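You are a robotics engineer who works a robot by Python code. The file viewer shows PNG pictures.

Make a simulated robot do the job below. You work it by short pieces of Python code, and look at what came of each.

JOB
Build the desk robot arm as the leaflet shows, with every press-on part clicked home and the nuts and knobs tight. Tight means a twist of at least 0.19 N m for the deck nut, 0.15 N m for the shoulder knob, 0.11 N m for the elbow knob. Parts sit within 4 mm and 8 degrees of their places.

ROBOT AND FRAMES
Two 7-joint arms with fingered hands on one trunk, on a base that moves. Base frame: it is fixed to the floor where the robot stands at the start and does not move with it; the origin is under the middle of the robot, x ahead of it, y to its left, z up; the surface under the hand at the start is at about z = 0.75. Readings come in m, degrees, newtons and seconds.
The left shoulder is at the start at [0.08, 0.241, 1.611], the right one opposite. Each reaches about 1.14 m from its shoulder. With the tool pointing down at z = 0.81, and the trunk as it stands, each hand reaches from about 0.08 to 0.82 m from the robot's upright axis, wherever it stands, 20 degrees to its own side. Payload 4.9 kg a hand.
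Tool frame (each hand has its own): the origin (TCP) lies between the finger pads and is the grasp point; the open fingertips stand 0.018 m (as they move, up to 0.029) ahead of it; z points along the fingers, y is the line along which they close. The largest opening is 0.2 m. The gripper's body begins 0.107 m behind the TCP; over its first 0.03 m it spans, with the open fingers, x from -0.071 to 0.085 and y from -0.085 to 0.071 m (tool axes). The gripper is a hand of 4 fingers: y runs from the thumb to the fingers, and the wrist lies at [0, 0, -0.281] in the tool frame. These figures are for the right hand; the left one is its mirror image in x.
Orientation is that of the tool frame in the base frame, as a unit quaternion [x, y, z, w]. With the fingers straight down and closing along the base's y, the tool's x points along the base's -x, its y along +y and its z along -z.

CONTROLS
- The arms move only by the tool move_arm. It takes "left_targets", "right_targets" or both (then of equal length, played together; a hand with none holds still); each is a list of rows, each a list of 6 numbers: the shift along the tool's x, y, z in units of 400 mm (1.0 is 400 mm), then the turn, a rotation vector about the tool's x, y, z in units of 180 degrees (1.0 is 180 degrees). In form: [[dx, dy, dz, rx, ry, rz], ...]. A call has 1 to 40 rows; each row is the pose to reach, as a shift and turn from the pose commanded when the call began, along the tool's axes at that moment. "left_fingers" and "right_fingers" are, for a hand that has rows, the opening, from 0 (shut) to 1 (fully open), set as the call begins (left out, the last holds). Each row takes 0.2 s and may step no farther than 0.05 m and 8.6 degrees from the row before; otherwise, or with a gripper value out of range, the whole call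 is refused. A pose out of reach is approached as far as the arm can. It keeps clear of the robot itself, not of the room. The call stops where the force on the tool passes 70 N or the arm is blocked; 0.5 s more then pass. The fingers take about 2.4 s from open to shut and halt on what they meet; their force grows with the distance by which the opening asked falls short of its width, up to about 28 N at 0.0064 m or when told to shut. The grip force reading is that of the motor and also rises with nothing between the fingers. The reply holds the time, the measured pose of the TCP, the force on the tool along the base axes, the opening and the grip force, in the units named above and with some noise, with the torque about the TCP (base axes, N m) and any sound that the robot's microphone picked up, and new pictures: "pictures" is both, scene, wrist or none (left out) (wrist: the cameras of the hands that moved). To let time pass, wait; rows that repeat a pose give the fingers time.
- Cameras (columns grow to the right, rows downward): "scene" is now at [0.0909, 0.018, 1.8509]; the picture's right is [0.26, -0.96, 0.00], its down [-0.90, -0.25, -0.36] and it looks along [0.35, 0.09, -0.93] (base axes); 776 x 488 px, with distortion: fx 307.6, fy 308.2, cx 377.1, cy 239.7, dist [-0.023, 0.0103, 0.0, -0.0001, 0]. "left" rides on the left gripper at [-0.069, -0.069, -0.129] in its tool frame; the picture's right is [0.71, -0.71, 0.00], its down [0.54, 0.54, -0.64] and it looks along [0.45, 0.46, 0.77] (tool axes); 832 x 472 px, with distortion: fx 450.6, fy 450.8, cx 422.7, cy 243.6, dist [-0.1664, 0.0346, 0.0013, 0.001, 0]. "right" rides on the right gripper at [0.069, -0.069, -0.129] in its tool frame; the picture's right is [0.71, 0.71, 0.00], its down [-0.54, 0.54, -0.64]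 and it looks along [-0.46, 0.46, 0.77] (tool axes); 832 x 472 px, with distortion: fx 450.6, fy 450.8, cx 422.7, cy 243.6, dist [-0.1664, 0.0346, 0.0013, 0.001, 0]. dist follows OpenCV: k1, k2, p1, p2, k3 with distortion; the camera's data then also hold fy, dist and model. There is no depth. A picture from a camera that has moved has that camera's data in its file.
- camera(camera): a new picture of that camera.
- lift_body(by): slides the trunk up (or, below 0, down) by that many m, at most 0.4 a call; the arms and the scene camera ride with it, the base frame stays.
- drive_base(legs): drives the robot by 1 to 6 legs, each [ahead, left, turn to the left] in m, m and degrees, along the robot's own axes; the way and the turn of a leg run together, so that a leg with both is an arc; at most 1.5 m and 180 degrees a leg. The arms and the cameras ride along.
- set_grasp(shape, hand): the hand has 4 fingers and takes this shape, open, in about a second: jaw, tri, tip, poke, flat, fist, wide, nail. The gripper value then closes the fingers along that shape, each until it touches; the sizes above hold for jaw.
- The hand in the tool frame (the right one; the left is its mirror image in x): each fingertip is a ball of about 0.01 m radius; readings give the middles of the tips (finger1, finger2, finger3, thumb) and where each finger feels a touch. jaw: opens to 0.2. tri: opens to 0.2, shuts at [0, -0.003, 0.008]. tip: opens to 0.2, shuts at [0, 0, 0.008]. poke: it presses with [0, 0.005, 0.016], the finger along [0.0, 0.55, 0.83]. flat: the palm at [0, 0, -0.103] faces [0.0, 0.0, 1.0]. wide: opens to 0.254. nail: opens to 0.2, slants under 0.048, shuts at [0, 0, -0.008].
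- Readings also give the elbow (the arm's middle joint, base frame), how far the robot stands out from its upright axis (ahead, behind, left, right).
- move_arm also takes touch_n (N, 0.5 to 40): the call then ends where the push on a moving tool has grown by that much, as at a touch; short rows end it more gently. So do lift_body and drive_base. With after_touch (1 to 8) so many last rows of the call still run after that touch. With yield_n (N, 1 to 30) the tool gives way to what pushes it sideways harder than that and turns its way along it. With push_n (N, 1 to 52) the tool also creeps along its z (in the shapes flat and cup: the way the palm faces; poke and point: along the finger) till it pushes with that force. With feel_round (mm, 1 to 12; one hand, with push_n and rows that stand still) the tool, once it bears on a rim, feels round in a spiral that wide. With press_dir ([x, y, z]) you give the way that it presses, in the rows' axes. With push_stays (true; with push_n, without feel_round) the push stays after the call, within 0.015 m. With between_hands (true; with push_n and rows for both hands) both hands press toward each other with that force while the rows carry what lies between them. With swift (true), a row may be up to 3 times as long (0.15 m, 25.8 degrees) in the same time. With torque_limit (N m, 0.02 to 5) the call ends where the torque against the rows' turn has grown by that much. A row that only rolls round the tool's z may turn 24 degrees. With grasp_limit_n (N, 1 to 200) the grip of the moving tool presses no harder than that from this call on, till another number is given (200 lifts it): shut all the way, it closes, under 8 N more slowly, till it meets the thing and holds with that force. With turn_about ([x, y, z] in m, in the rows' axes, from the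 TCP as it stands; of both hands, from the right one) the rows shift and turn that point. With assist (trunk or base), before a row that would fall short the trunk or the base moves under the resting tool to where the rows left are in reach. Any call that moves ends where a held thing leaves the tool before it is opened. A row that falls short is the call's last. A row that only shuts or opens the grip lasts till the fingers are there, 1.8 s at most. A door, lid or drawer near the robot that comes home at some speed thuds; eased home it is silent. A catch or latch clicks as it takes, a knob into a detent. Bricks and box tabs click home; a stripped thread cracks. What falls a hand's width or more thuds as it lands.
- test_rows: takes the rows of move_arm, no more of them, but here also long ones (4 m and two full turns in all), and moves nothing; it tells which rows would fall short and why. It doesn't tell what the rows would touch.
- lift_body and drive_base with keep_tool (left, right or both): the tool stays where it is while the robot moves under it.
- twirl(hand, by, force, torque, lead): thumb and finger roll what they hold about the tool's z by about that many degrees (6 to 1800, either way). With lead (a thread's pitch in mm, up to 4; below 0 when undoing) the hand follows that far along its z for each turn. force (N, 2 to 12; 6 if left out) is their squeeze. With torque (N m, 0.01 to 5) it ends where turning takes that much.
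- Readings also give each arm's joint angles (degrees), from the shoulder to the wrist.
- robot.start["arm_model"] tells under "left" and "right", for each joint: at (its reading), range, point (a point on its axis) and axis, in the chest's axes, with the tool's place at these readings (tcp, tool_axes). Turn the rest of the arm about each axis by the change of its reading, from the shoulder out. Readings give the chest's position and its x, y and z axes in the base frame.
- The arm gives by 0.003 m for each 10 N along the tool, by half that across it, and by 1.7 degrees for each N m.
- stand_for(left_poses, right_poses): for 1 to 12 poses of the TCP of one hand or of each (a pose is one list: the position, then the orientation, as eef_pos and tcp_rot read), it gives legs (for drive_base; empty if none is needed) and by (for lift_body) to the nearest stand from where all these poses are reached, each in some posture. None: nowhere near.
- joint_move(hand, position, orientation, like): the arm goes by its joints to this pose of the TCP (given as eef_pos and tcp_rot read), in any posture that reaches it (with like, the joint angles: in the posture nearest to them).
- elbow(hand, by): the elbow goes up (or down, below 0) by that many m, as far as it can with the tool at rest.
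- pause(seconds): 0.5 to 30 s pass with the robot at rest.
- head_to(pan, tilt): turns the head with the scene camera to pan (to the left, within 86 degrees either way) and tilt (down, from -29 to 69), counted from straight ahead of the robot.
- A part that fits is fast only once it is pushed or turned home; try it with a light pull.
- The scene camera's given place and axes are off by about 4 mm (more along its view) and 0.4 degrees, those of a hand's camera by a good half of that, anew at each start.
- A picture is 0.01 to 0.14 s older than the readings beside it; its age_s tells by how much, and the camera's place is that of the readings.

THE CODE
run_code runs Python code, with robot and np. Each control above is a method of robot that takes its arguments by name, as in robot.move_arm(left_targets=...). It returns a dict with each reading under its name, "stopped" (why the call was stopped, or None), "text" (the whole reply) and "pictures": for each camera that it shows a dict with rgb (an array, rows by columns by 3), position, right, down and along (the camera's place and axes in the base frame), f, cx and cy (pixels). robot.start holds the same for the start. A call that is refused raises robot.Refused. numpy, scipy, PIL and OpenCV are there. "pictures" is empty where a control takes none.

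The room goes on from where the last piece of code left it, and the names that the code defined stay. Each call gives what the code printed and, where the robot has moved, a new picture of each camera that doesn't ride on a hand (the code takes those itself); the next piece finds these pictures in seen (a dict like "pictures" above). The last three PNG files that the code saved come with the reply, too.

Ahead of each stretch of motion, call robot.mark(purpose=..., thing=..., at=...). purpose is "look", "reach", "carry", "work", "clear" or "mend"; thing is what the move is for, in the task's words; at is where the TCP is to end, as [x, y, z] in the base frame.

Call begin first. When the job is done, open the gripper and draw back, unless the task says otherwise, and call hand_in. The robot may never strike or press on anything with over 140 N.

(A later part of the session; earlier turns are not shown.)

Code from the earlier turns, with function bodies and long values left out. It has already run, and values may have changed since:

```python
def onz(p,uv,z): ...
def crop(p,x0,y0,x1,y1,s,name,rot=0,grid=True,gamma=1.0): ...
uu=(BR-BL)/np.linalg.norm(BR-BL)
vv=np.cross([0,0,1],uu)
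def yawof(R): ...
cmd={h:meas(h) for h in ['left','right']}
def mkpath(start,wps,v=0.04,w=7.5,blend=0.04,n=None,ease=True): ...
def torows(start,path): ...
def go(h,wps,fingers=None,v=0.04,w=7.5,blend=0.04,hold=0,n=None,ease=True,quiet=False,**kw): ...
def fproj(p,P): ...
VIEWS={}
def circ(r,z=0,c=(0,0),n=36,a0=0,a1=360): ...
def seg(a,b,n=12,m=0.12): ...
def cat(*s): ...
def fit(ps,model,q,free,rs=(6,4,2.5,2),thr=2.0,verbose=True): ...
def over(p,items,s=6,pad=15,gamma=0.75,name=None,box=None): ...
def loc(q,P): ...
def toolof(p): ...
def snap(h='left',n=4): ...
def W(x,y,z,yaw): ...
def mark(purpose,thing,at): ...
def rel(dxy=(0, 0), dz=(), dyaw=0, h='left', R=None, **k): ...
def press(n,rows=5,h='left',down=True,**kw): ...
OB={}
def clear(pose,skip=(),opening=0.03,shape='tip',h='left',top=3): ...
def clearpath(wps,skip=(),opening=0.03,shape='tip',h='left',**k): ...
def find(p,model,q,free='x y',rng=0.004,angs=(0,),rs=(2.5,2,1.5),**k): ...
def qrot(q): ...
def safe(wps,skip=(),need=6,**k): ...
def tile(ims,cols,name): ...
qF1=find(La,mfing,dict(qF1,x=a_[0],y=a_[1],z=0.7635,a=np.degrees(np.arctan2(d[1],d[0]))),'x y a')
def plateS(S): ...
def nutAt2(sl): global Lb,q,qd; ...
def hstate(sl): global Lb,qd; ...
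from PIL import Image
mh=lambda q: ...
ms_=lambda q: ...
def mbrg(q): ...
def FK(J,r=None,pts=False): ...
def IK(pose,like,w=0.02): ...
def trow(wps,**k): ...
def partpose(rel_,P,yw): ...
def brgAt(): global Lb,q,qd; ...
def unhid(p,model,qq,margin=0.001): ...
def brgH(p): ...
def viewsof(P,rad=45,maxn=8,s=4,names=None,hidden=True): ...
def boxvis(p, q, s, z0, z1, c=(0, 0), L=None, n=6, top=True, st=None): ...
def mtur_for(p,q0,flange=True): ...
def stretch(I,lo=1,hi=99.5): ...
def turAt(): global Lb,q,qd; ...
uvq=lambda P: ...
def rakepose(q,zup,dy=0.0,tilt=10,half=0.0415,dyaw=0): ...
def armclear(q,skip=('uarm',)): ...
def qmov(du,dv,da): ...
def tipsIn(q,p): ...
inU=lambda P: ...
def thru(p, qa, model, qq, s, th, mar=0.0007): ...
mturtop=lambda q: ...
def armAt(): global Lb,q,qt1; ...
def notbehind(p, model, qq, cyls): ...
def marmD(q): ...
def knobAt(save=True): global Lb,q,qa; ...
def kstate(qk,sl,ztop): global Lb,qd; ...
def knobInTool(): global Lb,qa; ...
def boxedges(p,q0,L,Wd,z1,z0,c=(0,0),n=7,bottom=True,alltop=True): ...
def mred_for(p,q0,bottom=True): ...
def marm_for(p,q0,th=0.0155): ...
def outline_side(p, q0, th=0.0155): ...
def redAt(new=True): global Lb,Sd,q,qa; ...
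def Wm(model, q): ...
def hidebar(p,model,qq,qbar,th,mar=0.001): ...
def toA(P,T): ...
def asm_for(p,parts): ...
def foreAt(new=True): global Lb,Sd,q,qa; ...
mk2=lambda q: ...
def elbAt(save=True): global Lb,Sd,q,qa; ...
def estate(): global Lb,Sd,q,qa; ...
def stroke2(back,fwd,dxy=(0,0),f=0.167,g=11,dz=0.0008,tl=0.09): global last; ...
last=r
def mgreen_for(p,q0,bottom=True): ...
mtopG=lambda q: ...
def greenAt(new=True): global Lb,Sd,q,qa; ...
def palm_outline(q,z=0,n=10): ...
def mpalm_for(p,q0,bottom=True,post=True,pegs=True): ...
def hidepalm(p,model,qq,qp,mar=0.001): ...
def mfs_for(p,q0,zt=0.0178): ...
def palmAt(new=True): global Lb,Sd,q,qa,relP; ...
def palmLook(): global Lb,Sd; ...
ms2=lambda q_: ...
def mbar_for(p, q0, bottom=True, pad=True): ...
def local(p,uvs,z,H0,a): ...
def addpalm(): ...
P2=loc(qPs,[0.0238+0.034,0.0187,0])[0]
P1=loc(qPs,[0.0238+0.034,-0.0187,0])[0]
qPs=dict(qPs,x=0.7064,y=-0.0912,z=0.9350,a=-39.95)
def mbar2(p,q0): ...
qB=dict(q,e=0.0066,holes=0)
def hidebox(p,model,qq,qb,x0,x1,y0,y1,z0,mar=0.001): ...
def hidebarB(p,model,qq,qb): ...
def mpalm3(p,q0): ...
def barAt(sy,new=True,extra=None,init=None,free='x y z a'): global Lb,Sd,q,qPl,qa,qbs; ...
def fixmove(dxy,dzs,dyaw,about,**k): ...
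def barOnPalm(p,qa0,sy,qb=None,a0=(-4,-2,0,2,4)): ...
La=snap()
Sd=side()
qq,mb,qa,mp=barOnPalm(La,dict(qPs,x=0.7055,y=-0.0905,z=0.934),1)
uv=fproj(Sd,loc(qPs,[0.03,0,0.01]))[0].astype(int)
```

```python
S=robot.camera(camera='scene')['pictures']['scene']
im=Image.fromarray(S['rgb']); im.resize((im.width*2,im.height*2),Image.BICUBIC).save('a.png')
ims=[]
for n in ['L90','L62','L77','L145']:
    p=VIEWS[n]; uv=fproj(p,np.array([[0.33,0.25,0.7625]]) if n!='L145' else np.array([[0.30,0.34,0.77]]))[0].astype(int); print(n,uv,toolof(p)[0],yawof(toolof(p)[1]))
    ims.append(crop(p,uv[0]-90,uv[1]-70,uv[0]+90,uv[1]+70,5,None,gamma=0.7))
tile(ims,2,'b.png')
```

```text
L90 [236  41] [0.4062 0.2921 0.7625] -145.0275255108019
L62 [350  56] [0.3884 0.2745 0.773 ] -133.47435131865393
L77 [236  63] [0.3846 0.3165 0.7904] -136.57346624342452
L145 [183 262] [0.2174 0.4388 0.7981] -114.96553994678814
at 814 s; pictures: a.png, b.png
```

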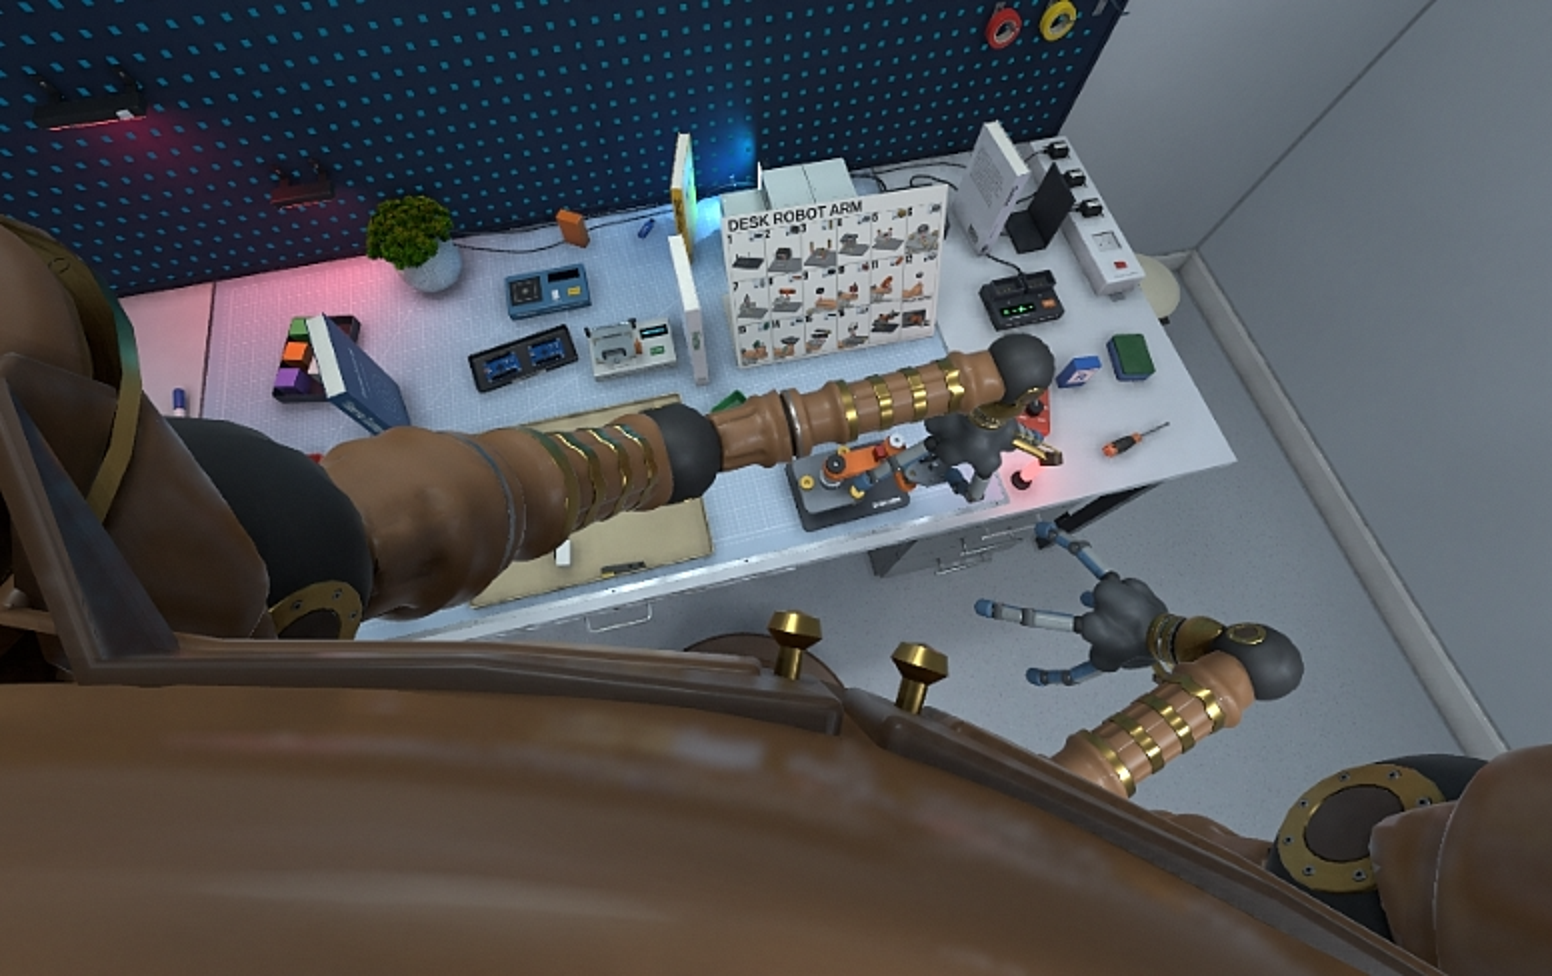

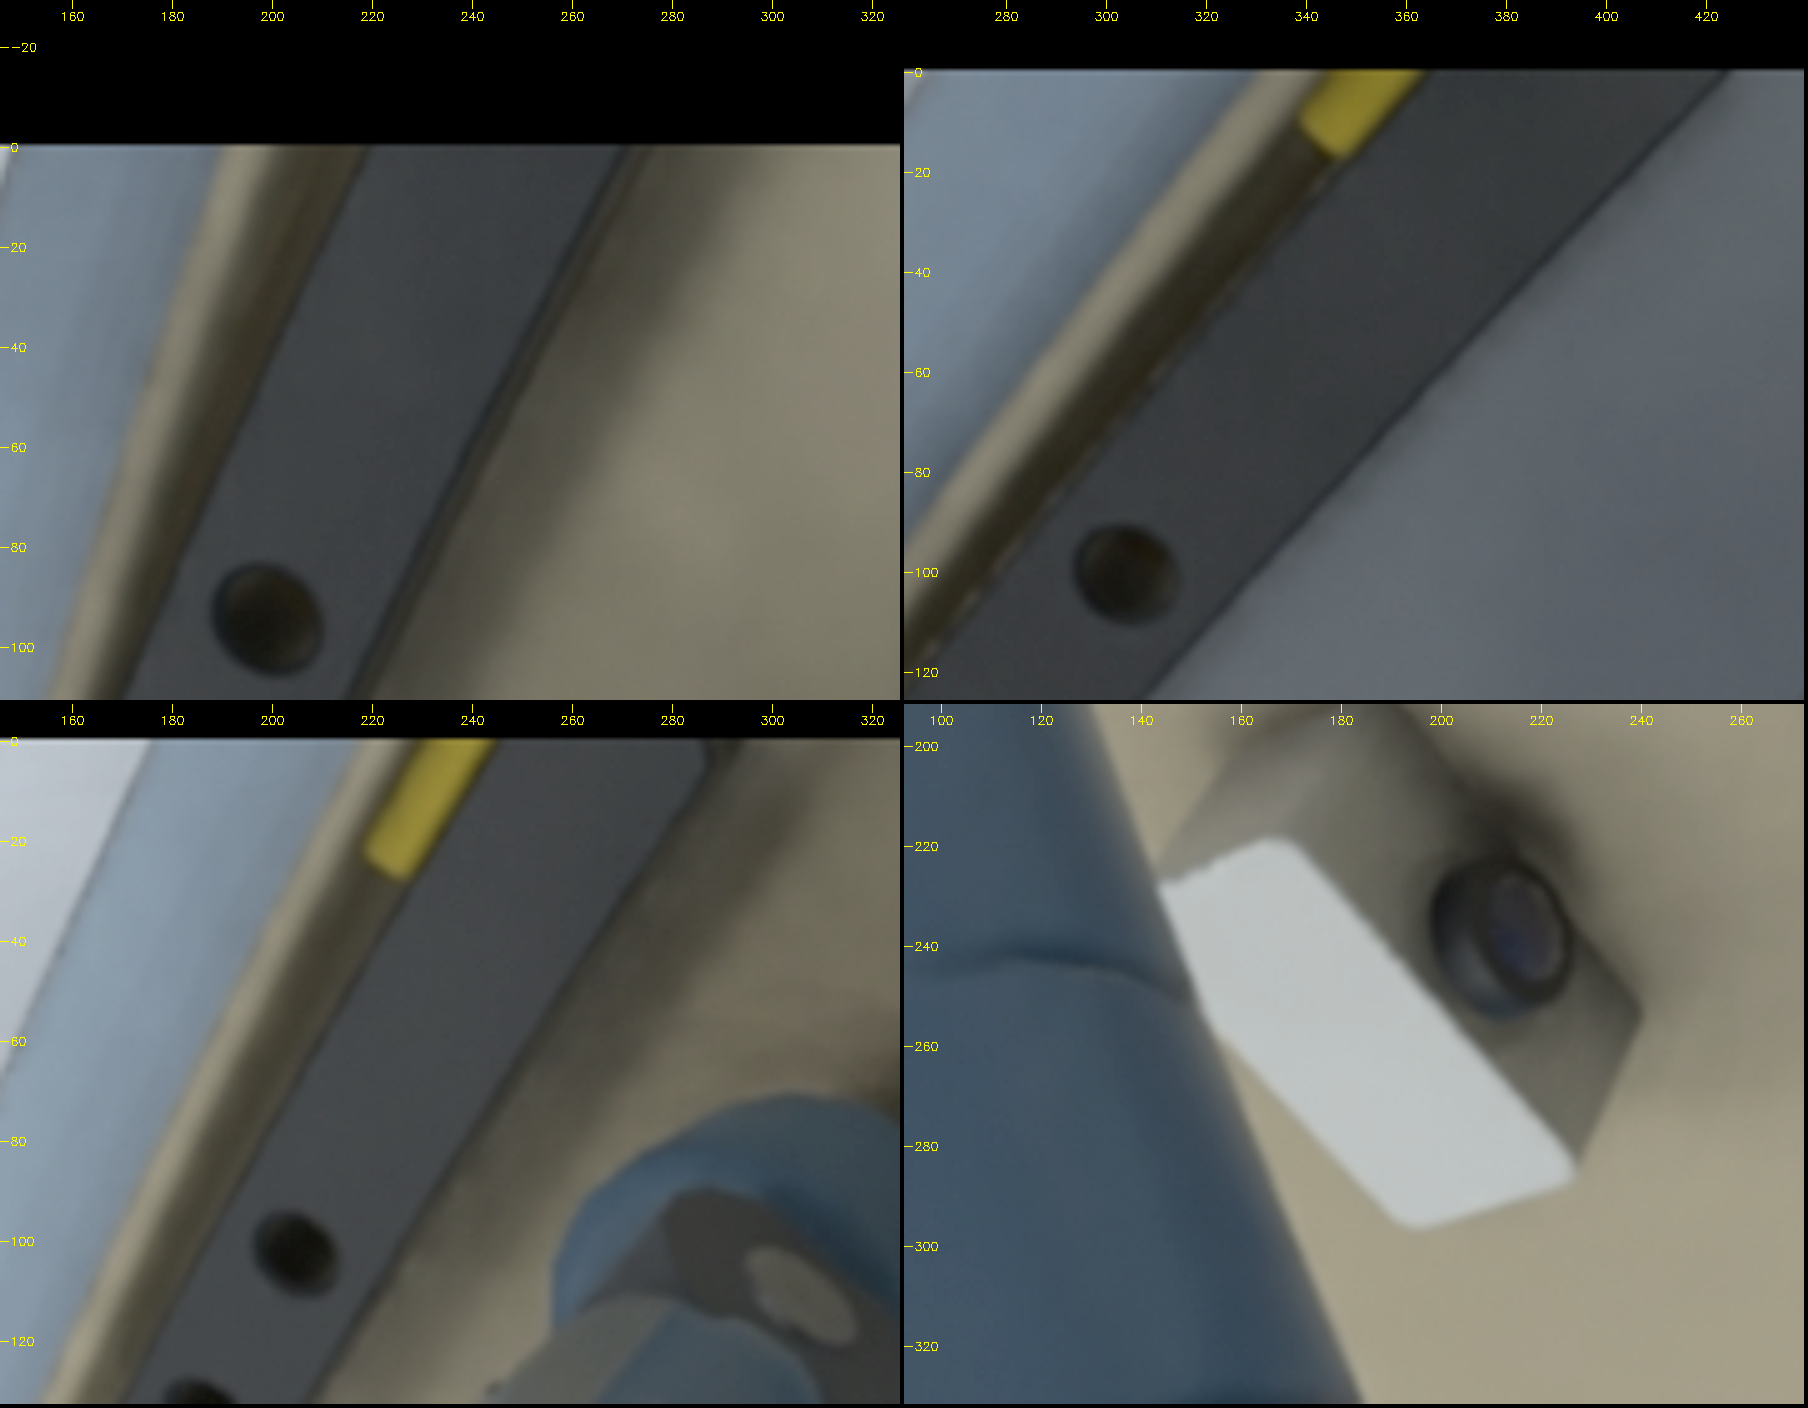

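```python
OB['barF']=np.array([[*loc(qPs,[x,0.0198,0])[0][:2],0.009,0.9445] for x in np.linspace(0.022,0.092,10)])
qN=dict(qB,x=qF1['x'],y=qF1['y'],z=0.7625,a=qF1['a'],side=1,holes=1,tx=0,ty=0)
C=loc(qN,[0.033,0,0])[0]; print(C,C[:2]@uu[:2],C[:2]@vv[:2])
Hh=C[:2]+0.055*np.array(vv[:2])
p0,R0_=cmd['left']
wp=[(p0+[0,0,0.036],R0_),W(0.66,-0.03,0.995,-70),W(0.45,0.2,0.92,-175),W(Hh[0],Hh[1],0.84,-223.6),W(Hh[0],Hh[1],0.805,-223.6)]
print(clearpath(wp[:],skip=('barF',),opening=0.09,shape='tip')); print(trow(wp))
old=cmd['left']; cmd['left']=wp[0]; print(clearpath(wp[1:],opening=0.09,shape='tip')); cmd['left']=old
```

```text
[0.3328 0.2445 0.7625] 0.07280801458459785 0.4064524670359998
[(14, 'palm'), (20, 'pegs'), (22, 'fing1'), (23, 'rim')]
(29, "left hand would fall short: row 27, 28, 29 (row 27: the arm would meet the robot's body; short by 0.001 m and 18.0 degrees; another posture of the arm")
[(22, 'fing1'), (23, 'rim'), (27, 'barF'), (28, 'cam')]
at 814 s; pictures: scene
```

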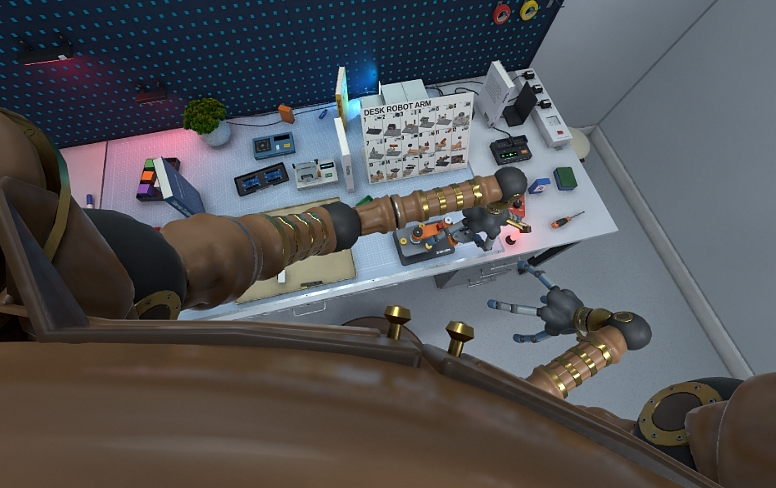

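```python
def trowf(wps,**k):
    path=mkpath(cmd['left'],wps,**k); return len(path),robot.test_rows(left_targets=torows(cmd['left'],path[:40]))['text'][:700]
print(trowf(wp))
for yaw in (-223.6,-210,-200,-190):
  for dv in (0.055,0.09,0.13):
    H=C[:2]+dv*np.array(vv[:2])
    w2=[(p0+[0,0,0.036],R0_),W(0.66,-0.03,0.995,-70),W(0.45,0.2,0.92,-175),W(H[0],H[1],0.84,yaw),W(H[0],H[1],0.78,yaw)]
    print(yaw,dv,trow(w2))
```

```text
(29, "left hand would fall short: row 27, 28, 29 (row 27: the arm would meet the robot's body; short by 0.001 m and 18.0 degrees; another posture of the arm reaches the last pose; with assist the robot looks for a place from which the rows are in reach)\nleft fingertips at the last pose, as now bent (base frame): [[0.266, 0.386, 0.815], [0.357, 0.27, 0.81], [0.477, 0.184, 0.816], [0.385, 0.299, 0.81]]")
-223.6 0.055 (30, "left hand would fall short: row 27, 28, 29, 30 (row 27: the arm would meet the robot's body; short by 0.001 m and 19.0 degrees; another posture of the")
-223.6 0.09 (30, "left hand would fall short: row 27, 28, 29, 30 (row 27: the arm would meet the robot's body; short by 0.001 m and 17.0 degrees; another posture of the")
-223.6 0.13 (30, 'every row is in reach')
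-210 0.055 (28, 'every row is in reach')
-210 0.09 (28, 'every row is in reach')
-210 0.13 (28, 'every row is in reach')
-200 0.055 (27, 'every row is in reach')
-200 0.09 (27, 'every row is in reach')
-200 0.13 (27, 'every row is in reach')
-190 0.055 (26, 'every row is in reach')
-190 0.09 (27, 'every row is in reach')
-190 0.13 (27, 'every row is in reach')
at 814 s; pictures: scene
```

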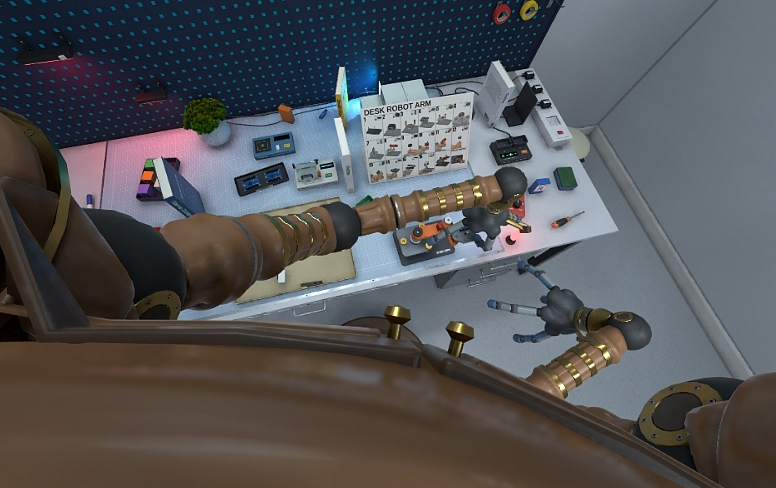

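```python
vv2=np.array(vv[:2]); uu2=np.array(uu[:2])
Hh=C[:2]+0.055*vv2; Pk=C[:2]+0.092*vv2
wp=[(p0+[0,0,0.036],R0_),W(0.66,-0.03,0.995,-41),W(0.45,0.2,0.92,-43),W(Hh[0],Hh[1],0.84,-43.6),W(Hh[0],Hh[1],0.80,-43.6)]
print(trow(wp))
def tl(poses):
    r=robot.test_rows(left_targets=torows(cmd['left'],poses)); return r['text'].split('\n')[0][:400]
print(tl([W(0.66,-0.03,0.995,-41),W(Hh[0],Hh[1],0.78,-43.6),W(*(Hh+0.092*vv2),0.78,-43.6),W(Pk[0],Pk[1],0.755,-43.6),W(Pk[0],Pk[1],0.85,-50),W(0.5,0.17,0.97,-110),W(0.62,0.0,1.0,-170),W(P1[0],P1[1],0.98,-220),W(P1[0],P1[1],0.933,-220),W(0.731,-0.112,0.95,-220)]))
for dv in (0.05,0.07,0.08,0.09,0.10):
  for du in (0,-0.01):
    P=C[:2]+dv*vv2+du*uu2; print(dv,du,clear(W(P[0],P[1],0.7553,-43.6),skip=('fing1',),opening=0.024,shape='nailsq'))
```

```text
(19, 'every row is in reach')
left hand would fall short: row 8, 9, 10 (row 8: the arm would meet the other arm; short by 0.024 m and 40.0 degrees; another posture of the arm reaches the last pose; with assist the robot looks for a place from which the rows are in reach)
0.05 0 [(-5, 'cam'), (4, 'rim'), (171, 'bin')]
0.05 -0.01 [(4, 'cam'), (5, 'rim'), (175, 'bin')]
0.07 0 [(-2, 'cam'), (3, 'rim'), (153, 'bin')]
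0.07 -0.01 [(7, 'cam'), (13, 'rim'), (157, 'bin')]
0.08 0 [(3, 'rim'), (4, 'cam'), (144, 'bin')]
0.08 -0.01 [(11, 'cam'), (13, 'rim'), (149, 'bin')]
0.09 0 [(3, 'rim'), (13, 'cam'), (135, 'bin')]
0.09 -0.01 [(13, 'rim'), (17, 'cam'), (140, 'bin')]
0.1 0 [(2, 'rim'), (22, 'cam'), (126, 'bin')]
0.1 -0.01 [(12, 'rim'), (25, 'cam'), (132, 'bin')]
at 814 s; pictures: scene
```

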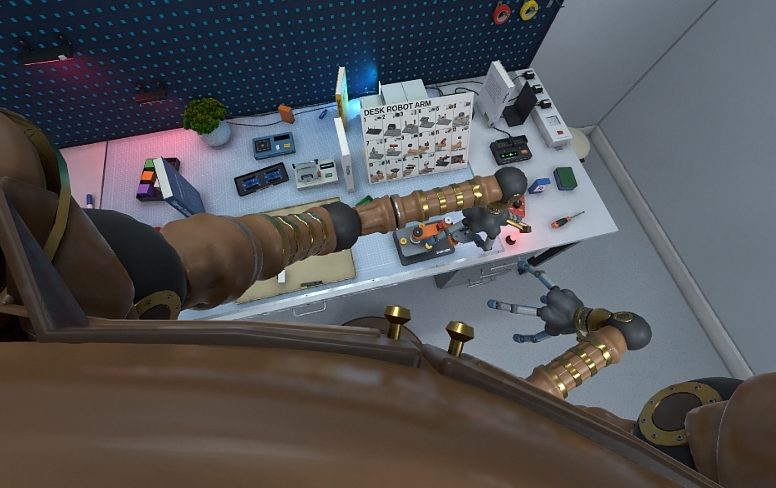

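```python
base=[W(0.66,-0.03,0.995,-41),W(Hh[0],Hh[1],0.78,-43.6),W(Pk[0],Pk[1],0.755,-43.6),W(Pk[0],Pk[1],0.85,-50)]
print(tl(base+[W(0.5,0.17,0.97,-140),W(0.60,0.03,1.0,-220),W(P1[0],P1[1],0.98,-220),W(P1[0],P1[1],0.933,-220)]))
print(tl(base+[W(0.5,0.17,0.97,-110),W(0.60,0.03,1.0,-170),W(0.68,-0.03,1.0,-190),W(0.7,-0.06,1.0,-200),W(0.7,-0.06,1.0,-210),W(0.7,-0.06,1.0,-220),W(P1[0],P1[1],0.98,-220),W(P1[0],P1[1],0.933,-220)]))
print(tl(base+[W(0.5,0.17,0.97,20),W(0.60,0.03,1.0,80),W(0.7,-0.06,1.0,140),W(P1[0],P1[1],0.98,140),W(P1[0],P1[1],0.933,140)]))
print('--- original plan')
for yd in (-200,-205,-210):
  t=np.array([-np.sin(np.radians(yd)),np.cos(np.radians(yd))]); H=C[:2]-0.055*t
  for dv in (0.09,0.1,0.11,0.13):
    P=C[:2]+dv*vv2-0.01*uu2
    print(yd,dv,tl([W(0.66,-0.03,0.995,-70),W(0.45,0.2,0.92,-175),W(H[0],H[1],0.78,yd),W(*(H+dv*vv2-0.01*uu2),0.78,yd),W(P[0],P[1],0.79,-215),W(P[0],P[1],0.78,-223.6),W(P[0],P[1],0.755,-223.6),W(P[0],P[1],0.83,-220),W(0.5,0.17,0.97,-150),W(P1[0],P1[1],0.98,-40),W(P1[0],P1[1],0.933,-40)])[:140])
print(robot.start['arm_model']['left'])
```

```text
left hand would fall short: row 6, 7, 8 (row 6: the arm would meet the other arm; short by 0.011 m and 18.0 degrees; another posture of the arm reaches the last pose; with assist the robot looks for a place from which the rows are in reach)
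left hand would fall short: row 10, 11, 12 (row 10: the arm would meet the other arm; short by 0.0 m and 32.0 degrees; another posture of the arm reaches the last pose; with assist the robot looks for a place from which the rows are in reach)
left hand would fall short: row 6, 7, 8, 9 (row 6: joint 7 at its end (1 is at the shoulder); short by 0.015 m and 5.0 degrees; another posture of the arm reaches the last pose; with assist the robot looks for a place from which the rows are in reach)
--- original plan
-200 0.09 every row is in reach
-200 0.1 every row is in reach
-200 0.11 every row is in reach
-200 0.13 every row is in reach
-205 0.09 every row is in reach
-205 0.1 every row is in reach
-205 0.11 every row is in reach
-205 0.13 every row is in reach
-210 0.09 every row is in reach
-210 0.1 every row is in reach
-210 0.11 every row is in reach
-210 0.13 every row is in reach
{'at': [30.12, 13.77, 7.08, 101.8, -1.8, -115.31, 52.23], 'range': [[-107.0, 107.0], [-66.0, 124.0], [-147.0, 147.0], [2.0, 147.0], [-164.0, 164.0], [-115.0, 115.0], [-172.0, 172.0]], 'point': [[0.074, 0.2379, 0.1111], [0.0743, 0.2381, 0.0008], [0.1024, 0.2544, -0.1294], [0.1998, 0.3167, -0.4232], [0.3089, 0.3996, -0.4032], [0.5088, 0.5547, -0.2817], [0.5092, 0.5549, -0.3517]], 'axis': [[-0.0035, -0.0017, 1.0], [0.5018, -0.865, 0.0002], [-0.2092, -0.1211, 0.9703], [0.6014, -0.7984, 0.03], [-0.712, -0.5526, -0.4332], [0.6125, -0.7905, 0.0017], [-0.0059, -0.0025, 1.0]], 'slides': [False, False, False, False, False, False, False], 'tcp': [0.5104, 0.5554, -0.5624], 'tool_axes': [[-1.0, 0.0, -0.0059], [0.0, 1.0, 0.0025], [0.0059, 0.0025, -1.0]]}
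at 814 s; pictures: scene
```

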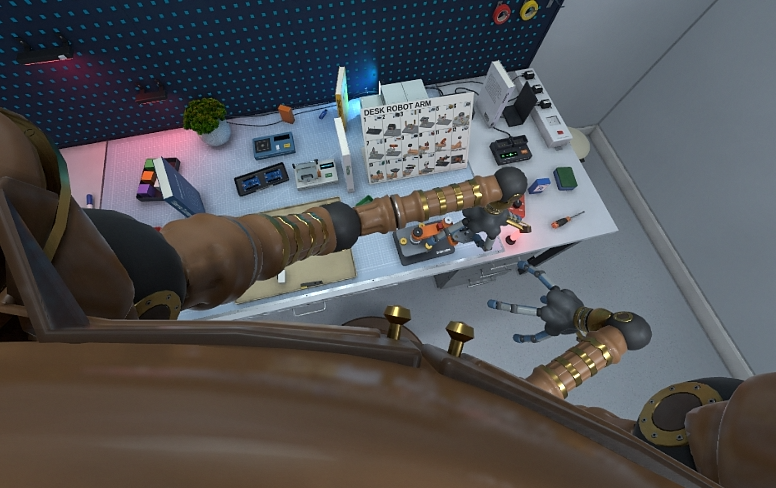

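```python
def torows(start,path):
    p0,R0_=start; out=[]; prev=np.zeros(3)
    for p,R in path:
        v=(R0_.inv()*R).as_rotvec(); n=np.linalg.norm(v)
        if n>1e-6:
            v=min([v,v*(1-2*np.pi/n)],key=lambda x:np.linalg.norm(x-prev))
        prev=v; out.append(list(map(float,np.r_[R0_.inv().apply(p-p0)/0.4,v/np.pi])))
    return out
print(tl(base+[W(0.5,0.17,0.97,-140),W(0.60,0.03,1.0,-220),W(P1[0],P1[1],0.98,-220),W(P1[0],P1[1],0.933,-220),W(0.731,-0.112,0.95,-220)]))
print(tl(base+[W(0.5,0.17,0.97,-110),W(0.60,0.03,1.0,-170),W(0.68,-0.03,1.0,-190),W(0.7,-0.06,1.0,-200),W(0.7,-0.06,1.0,-210),W(0.7,-0.06,1.0,-220),W(P1[0],P1[1],0.98,-220),W(P1[0],P1[1],0.933,-220)]))
w2=[(p0+[0,0,0.036],R0_),W(0.66,-0.03,0.995,-70),W(0.45,0.2,0.92,-175),W(Hh[0],Hh[1],0.84,-223.6),W(Hh[0],Hh[1],0.78,-223.6)]
print(trow(w2))
```

```text
every row is in reach
every row is in reach
(30, 'every row is in reach')
at 814 s; pictures: scene
```

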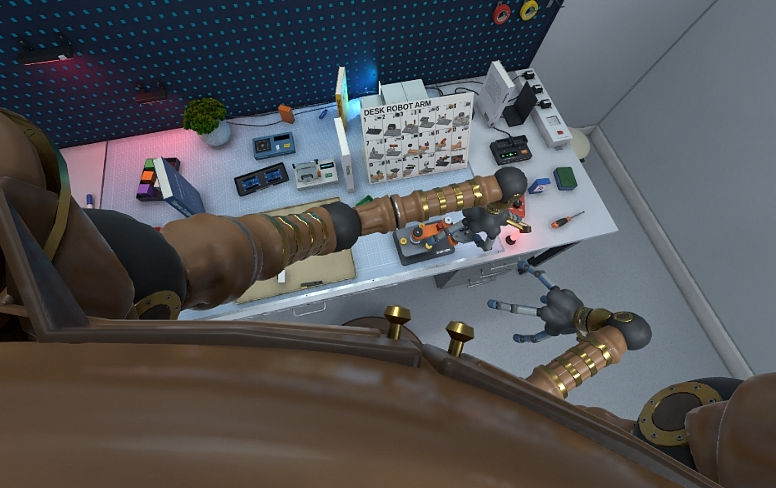

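```python
p0,R0_=cmd['left']
mark('clear','gripper finger',p0+[0,0,0.036])
r=go('left',[(p0+[0,0,0.036],R0_)],v=0.025)
wp=[W(0.66,-0.03,0.998,-41),W(0.46,0.19,0.93,-43),W(Hh[0],Hh[1],0.84,-43.6),W(Hh[0],Hh[1],0.802,-43.6)]
safe(wp,opening=0.09,shape='tip'); t=trow(wp); print(t); assert 'every row' in t[1]
mark('reach','gripper finger',wp[-1][0])
r=go('left',wp,fingers=0.45,grasp_limit_n=200)
print(r['left_fingertips'])
Lc=snap()
mb=unhid(Lc,mbar2(Lc,qN),qN,0.002); qn=find(Lc,mb,qN,'x y a',rng=0.005)
print(tipsIn(qn,Lc))
over(Lc,[(mb,qn)],s=2,box=(0,0,832,472),gamma=0.7,name='a.png')
```

```text
t 814.8 stopped: None
left [ 0.745  -0.1279  0.9826] yaw -39.62 z [-0.0099 -0.0156 -0.9998] F [0.2, 0.0, -0.1] M [-0.01, 0.01, -0.03] open 0.0205 grip 0.1
  > left joints allow a turn about the tool's z of: [290.0, -90.0]
clearance [(19, 'fing1'), (20, 'rim'), (26, 'cam'), (28, 'barF')]
(18, 'every row is in reach')
t 819.9 stopped: None
left [0.3711 0.2828 0.7988] yaw -43.54 z [ 0.0004 -0.0045 -1.    ] F [-0.3, -0.1, -0.5] M [0.02, 0.01, 0.0] open 0.0898 grip 0.2
  > left joints allow a turn about the tool's z of: [260.0, 0.0]
[[-0.1461, 0.0002, -0.0122], [-0.0007, 0.0548, 0.0081], [0.1464, -0.0003, -0.0128], [0.0, -0.0548, 0.0077]]
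L261 [0.3733 0.284  0.7994] yaw -43.61 z [-0.0009 -0.0026]
{'z': 0.7625, 'L': 0.07674, 'W': 0.01279, 'T': 0.00894, 'e': 0.0066, 'rh': 0.0036, 'd': 0.018, 'pl': 0.02189, 'pt': 0.00402, 'pe': 0.0, 'pz': 0.0005, 'tx': 0, 'ty': 0, 'x': 0.35451, 'y': 0.21969, 'a': 139.01, 'side': 1, 'holes': 1} n 34 / 62 med 0.41 in 0.71
[[-117.5  -54.1   49.3]
 [  25.2 -115.3   28.7]
 [ 174.7  -67.    49.6]
 [  30.9   -5.8   29.4]]
at 820 s; pictures: scene, a.png
```

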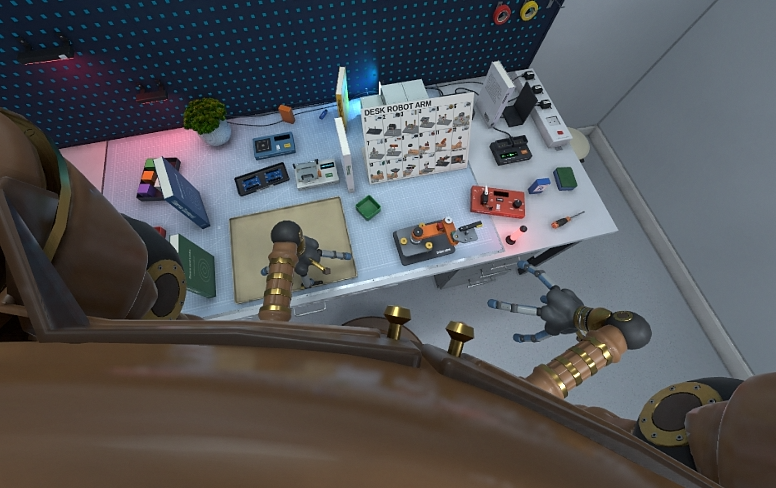

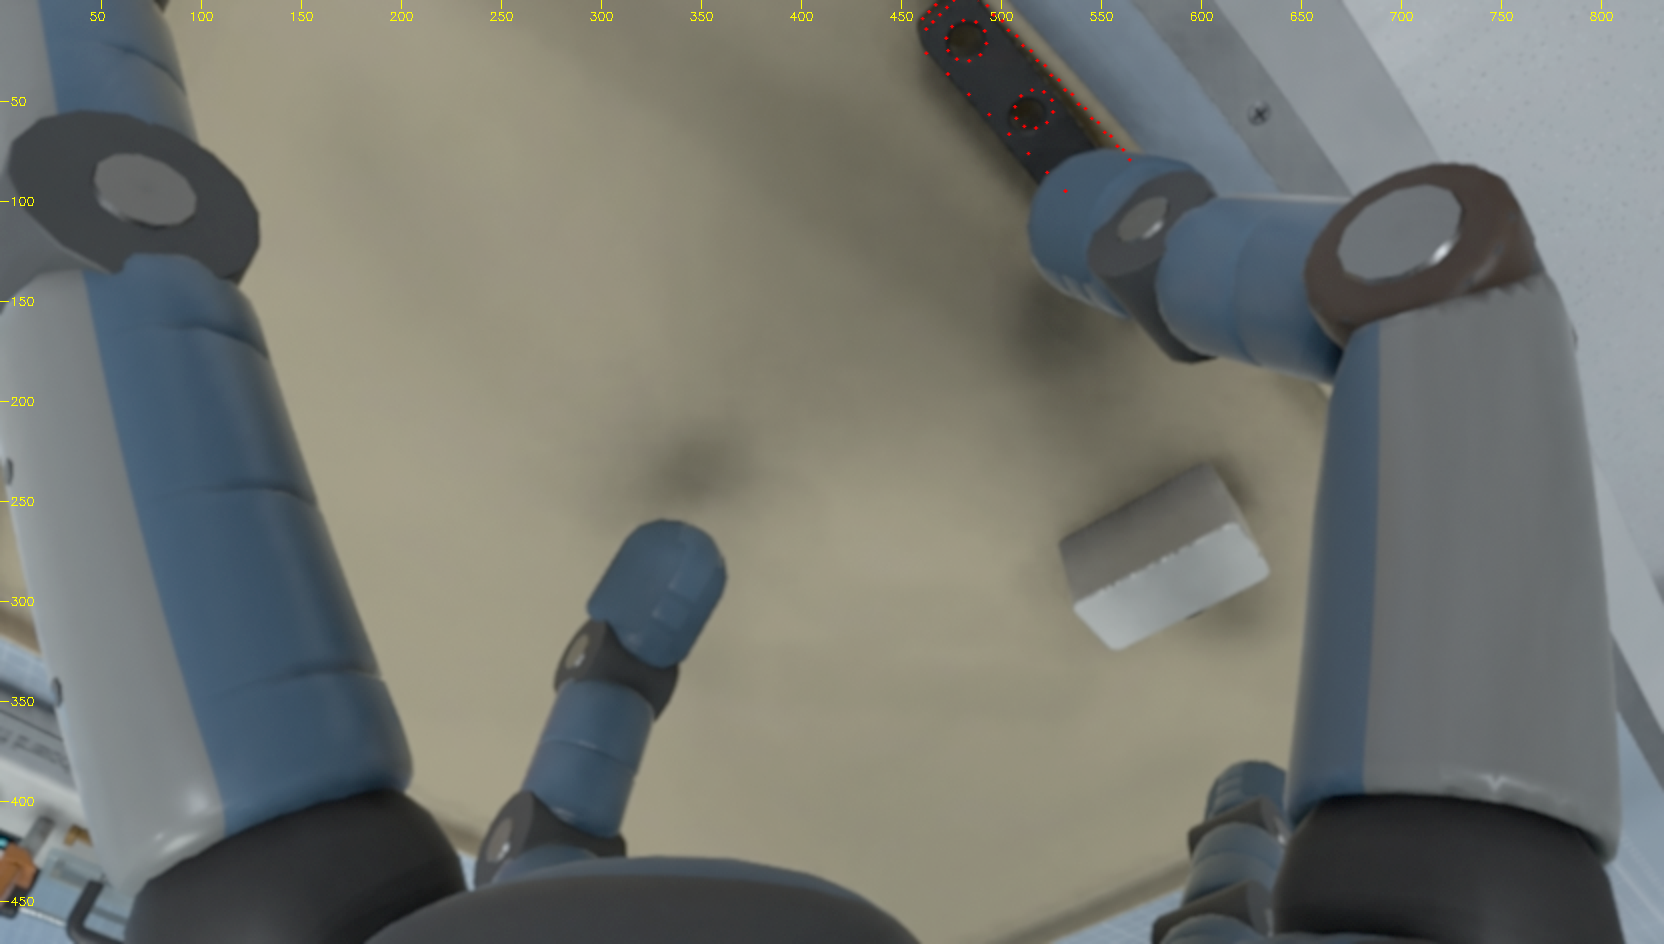

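```python
def mN(q):
    w=q['W']/2
    return cat(circ(0.0031,n=14),circ(0.0031,0,(0.018,0),14),seg((-0.003,-w,-q['T']),(0.02,-w,-q['T']),10,0))
h1=onz(Lc,[[481.5,20]],0.7625); h2=onz(Lc,[[513.5,56]],0.7625); print(h1,h2,np.linalg.norm(h1-h2))
h1=np.array(h1).ravel(); h2=np.array(h2).ravel()
qn=dict(qN,x=h1[0],y=h1[1],a=np.degrees(np.arctan2(*(h2-h1)[[1,0]])))
print(qn['a']); qn=fit(Lc,mN,qn,'x y a',rs=(2,1.5))
print(tipsIn(qn,Lc))
tile([over(Lc,[(mN,qn),(mbar2(Lc,qn),qn)],s=8,box=(440,0,600,110),gamma=0.5),crop(Lc,510,215,660,340,7,None,gamma=0.8)],1,'a.png')
```

```text
[0.3549 0.2198 0.7625] [0.342  0.2323 0.7625] 0.018003823757678415
136.01992662014263
{'z': 0.7625, 'L': 0.07674, 'W': 0.01279, 'T': 0.00894, 'e': 0.0066, 'rh': 0.0036, 'd': 0.018, 'pl': 0.02189, 'pt': 0.00402, 'pe': 0.0, 'pz': 0.0005, 'tx': 0, 'ty': 0, 'x': 0.35517, 'y': 0.21979, 'a': 135.76, 'side': 1, 'holes': 1} n 21 / 38 med 0.30 in 0.76
[[-113.9  -60.2   49.3]
 [  32.1 -113.1   28.7]
 [ 178.6  -56.5   49.6]
 [  31.6   -3.5   29.4]]
at 820 s; pictures: a.png
```

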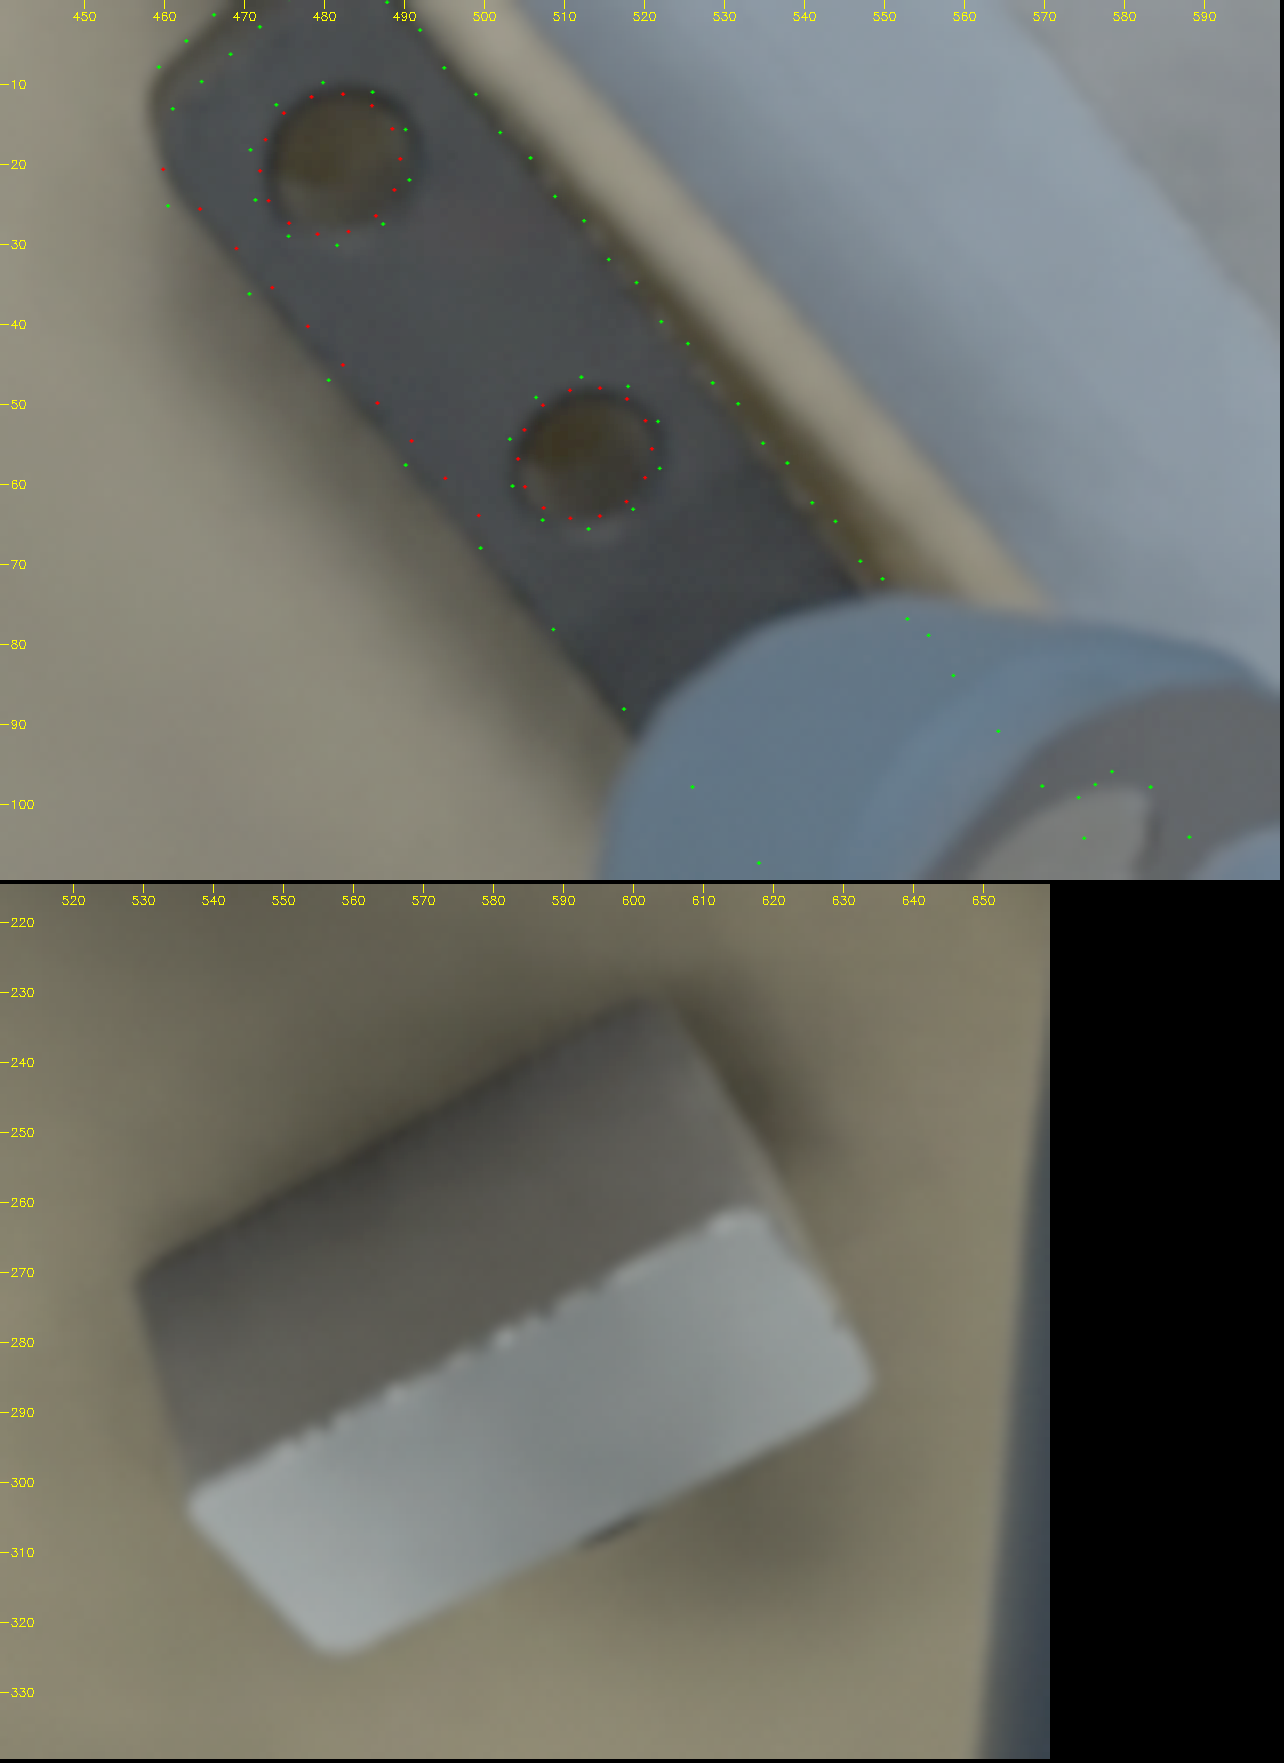

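```python
qn=dict(qn,a=136.0)
d=qrot(qn).apply([0.0012,0.0052,0])[:2]
p0,R0_=cmd['left']; mark('reach','gripper finger',[p0[0]+d[0],p0[1]+d[1],0.7815])
r=go('left',[(p0+[d[0],d[1],-0.009],R0_),(p0+[d[0],d[1],-0.0165],R0_)],v=0.012,blend=0.004)
r=press(1.8,rows=3)
print(r['left_touch'])
Ld=snap(); q2=fit(Ld,mN,qn,'x y a',rs=(4,3,2),verbose=False); print(tipsIn(q2,Ld),q2['a'])
over(Ld,[(mN,q2)],s=4,box=(400,0,700,200),gamma=0.6,name='a.png')
```

```text
t 821.2 stopped: None
left [0.3677 0.2814 0.7829] yaw -43.54 z [ 0.0004 -0.0045 -1.    ] F [-0.1, -0.2, -0.4] M [0.01, 0.02, -0.01] open 0.0898 grip 0.0
  > left joints allow a turn about the tool's z of: [260.0, 0.0]
t 821.9 stopped: None
left [0.3669 0.2821 0.7809] yaw -43.54 z [-0.0022 -0.0056 -1.    ] F [0.4, 0.6, 3.2] M [-0.16, 0.14, -0.01] open 0.0899 grip 0.1
  > left_mean force: [-0.03, 0.06, 0.91]
  > left_touch: [-, -, -, [0.0007, -0.0585, 0.0195]]
  > right_mean force: [0.19, -0.15, 0.22]
  > left joints allow a turn about the tool's z of: [260.0, 0.0]
moved mm [ 1.2059  0.1461 -2.2173]
[None, None, None, [0.0007, -0.0585, 0.0195]]
L262 [0.3694 0.2815 0.7828] yaw -43.68 z [-0.0009 -0.0046]
[[-109.7  -59.8   32.8]
 [  38.1 -107.1   11.9]
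 [ 182.4  -45.    32.7]
 [  34.1    1.    12.4]] 133.51656190556918
at 822 s; pictures: scene, a.png
```

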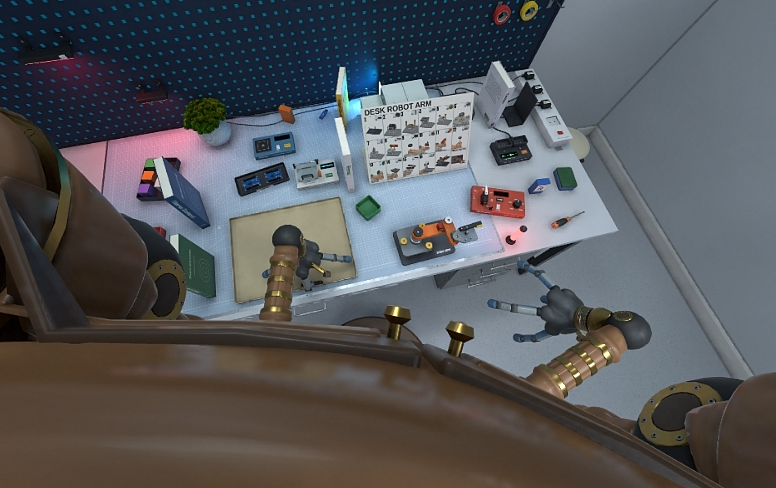

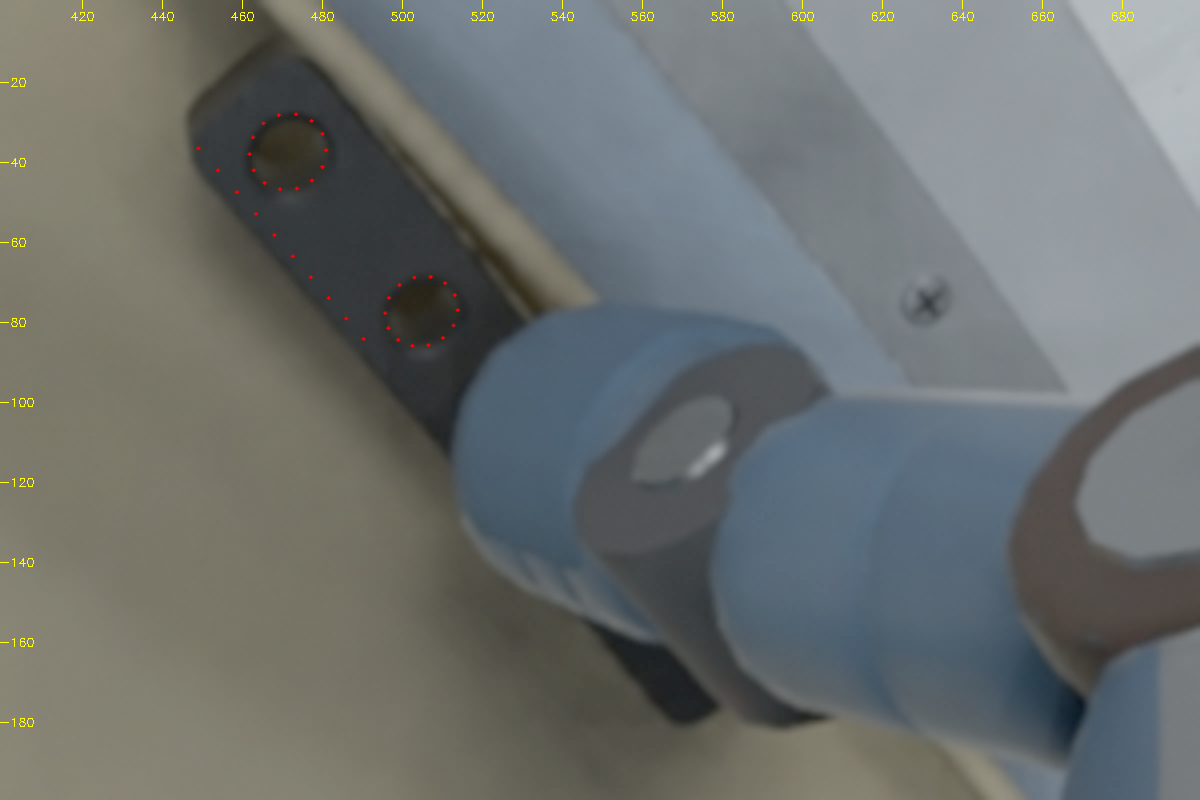

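```python
D=0.09*vv2-0.010*uu2
p0,R0_=cmd['left']; mark('work','gripper finger',p0+[D[0],D[1],0])
r=rel(0.028*vv2,[0],v=0.008); print(r['left_touch'])
Ld=snap(); q2=find(Ld,mN,dict(qn,x=qn['x']+0.027*vv2[0],y=qn['y']+0.027*vv2[1]),'x y a',rng=0.004,verbose=False); print(tipsIn(q2,Ld),q2['a'])
over(Ld,[(mN,q2)],s=4,box=(400,0,700,200),gamma=0.6,name='a.png')
```

```text
t 823.5 stopped: None
left [0.3875 0.3023 0.7836] yaw -43.69 z [-0.003  -0.0074 -1.    ] F [-0.9, -0.9, 3.1] M [-0.14, 0.12, -0.01] open 0.0898 grip 0.0
  > left_touch: [-, -, -, [0.0018, -0.0583, 0.0191]]
  > left joints allow a turn about the tool's z of: [260.0, -20.0]
[None, None, None, [0.0018, -0.0583, 0.0191]]
L263 [0.3875 0.3025 0.7826] yaw -43.66 z [-0.0035 -0.0076]
[[-112.   -55.    32.7]
 [  33.9 -107.8   11.5]
 [ 180.5  -51.3   32.5]
 [  34.1    0.4   12.4]] 135.726886311633
at 824 s; pictures: scene, a.png
```

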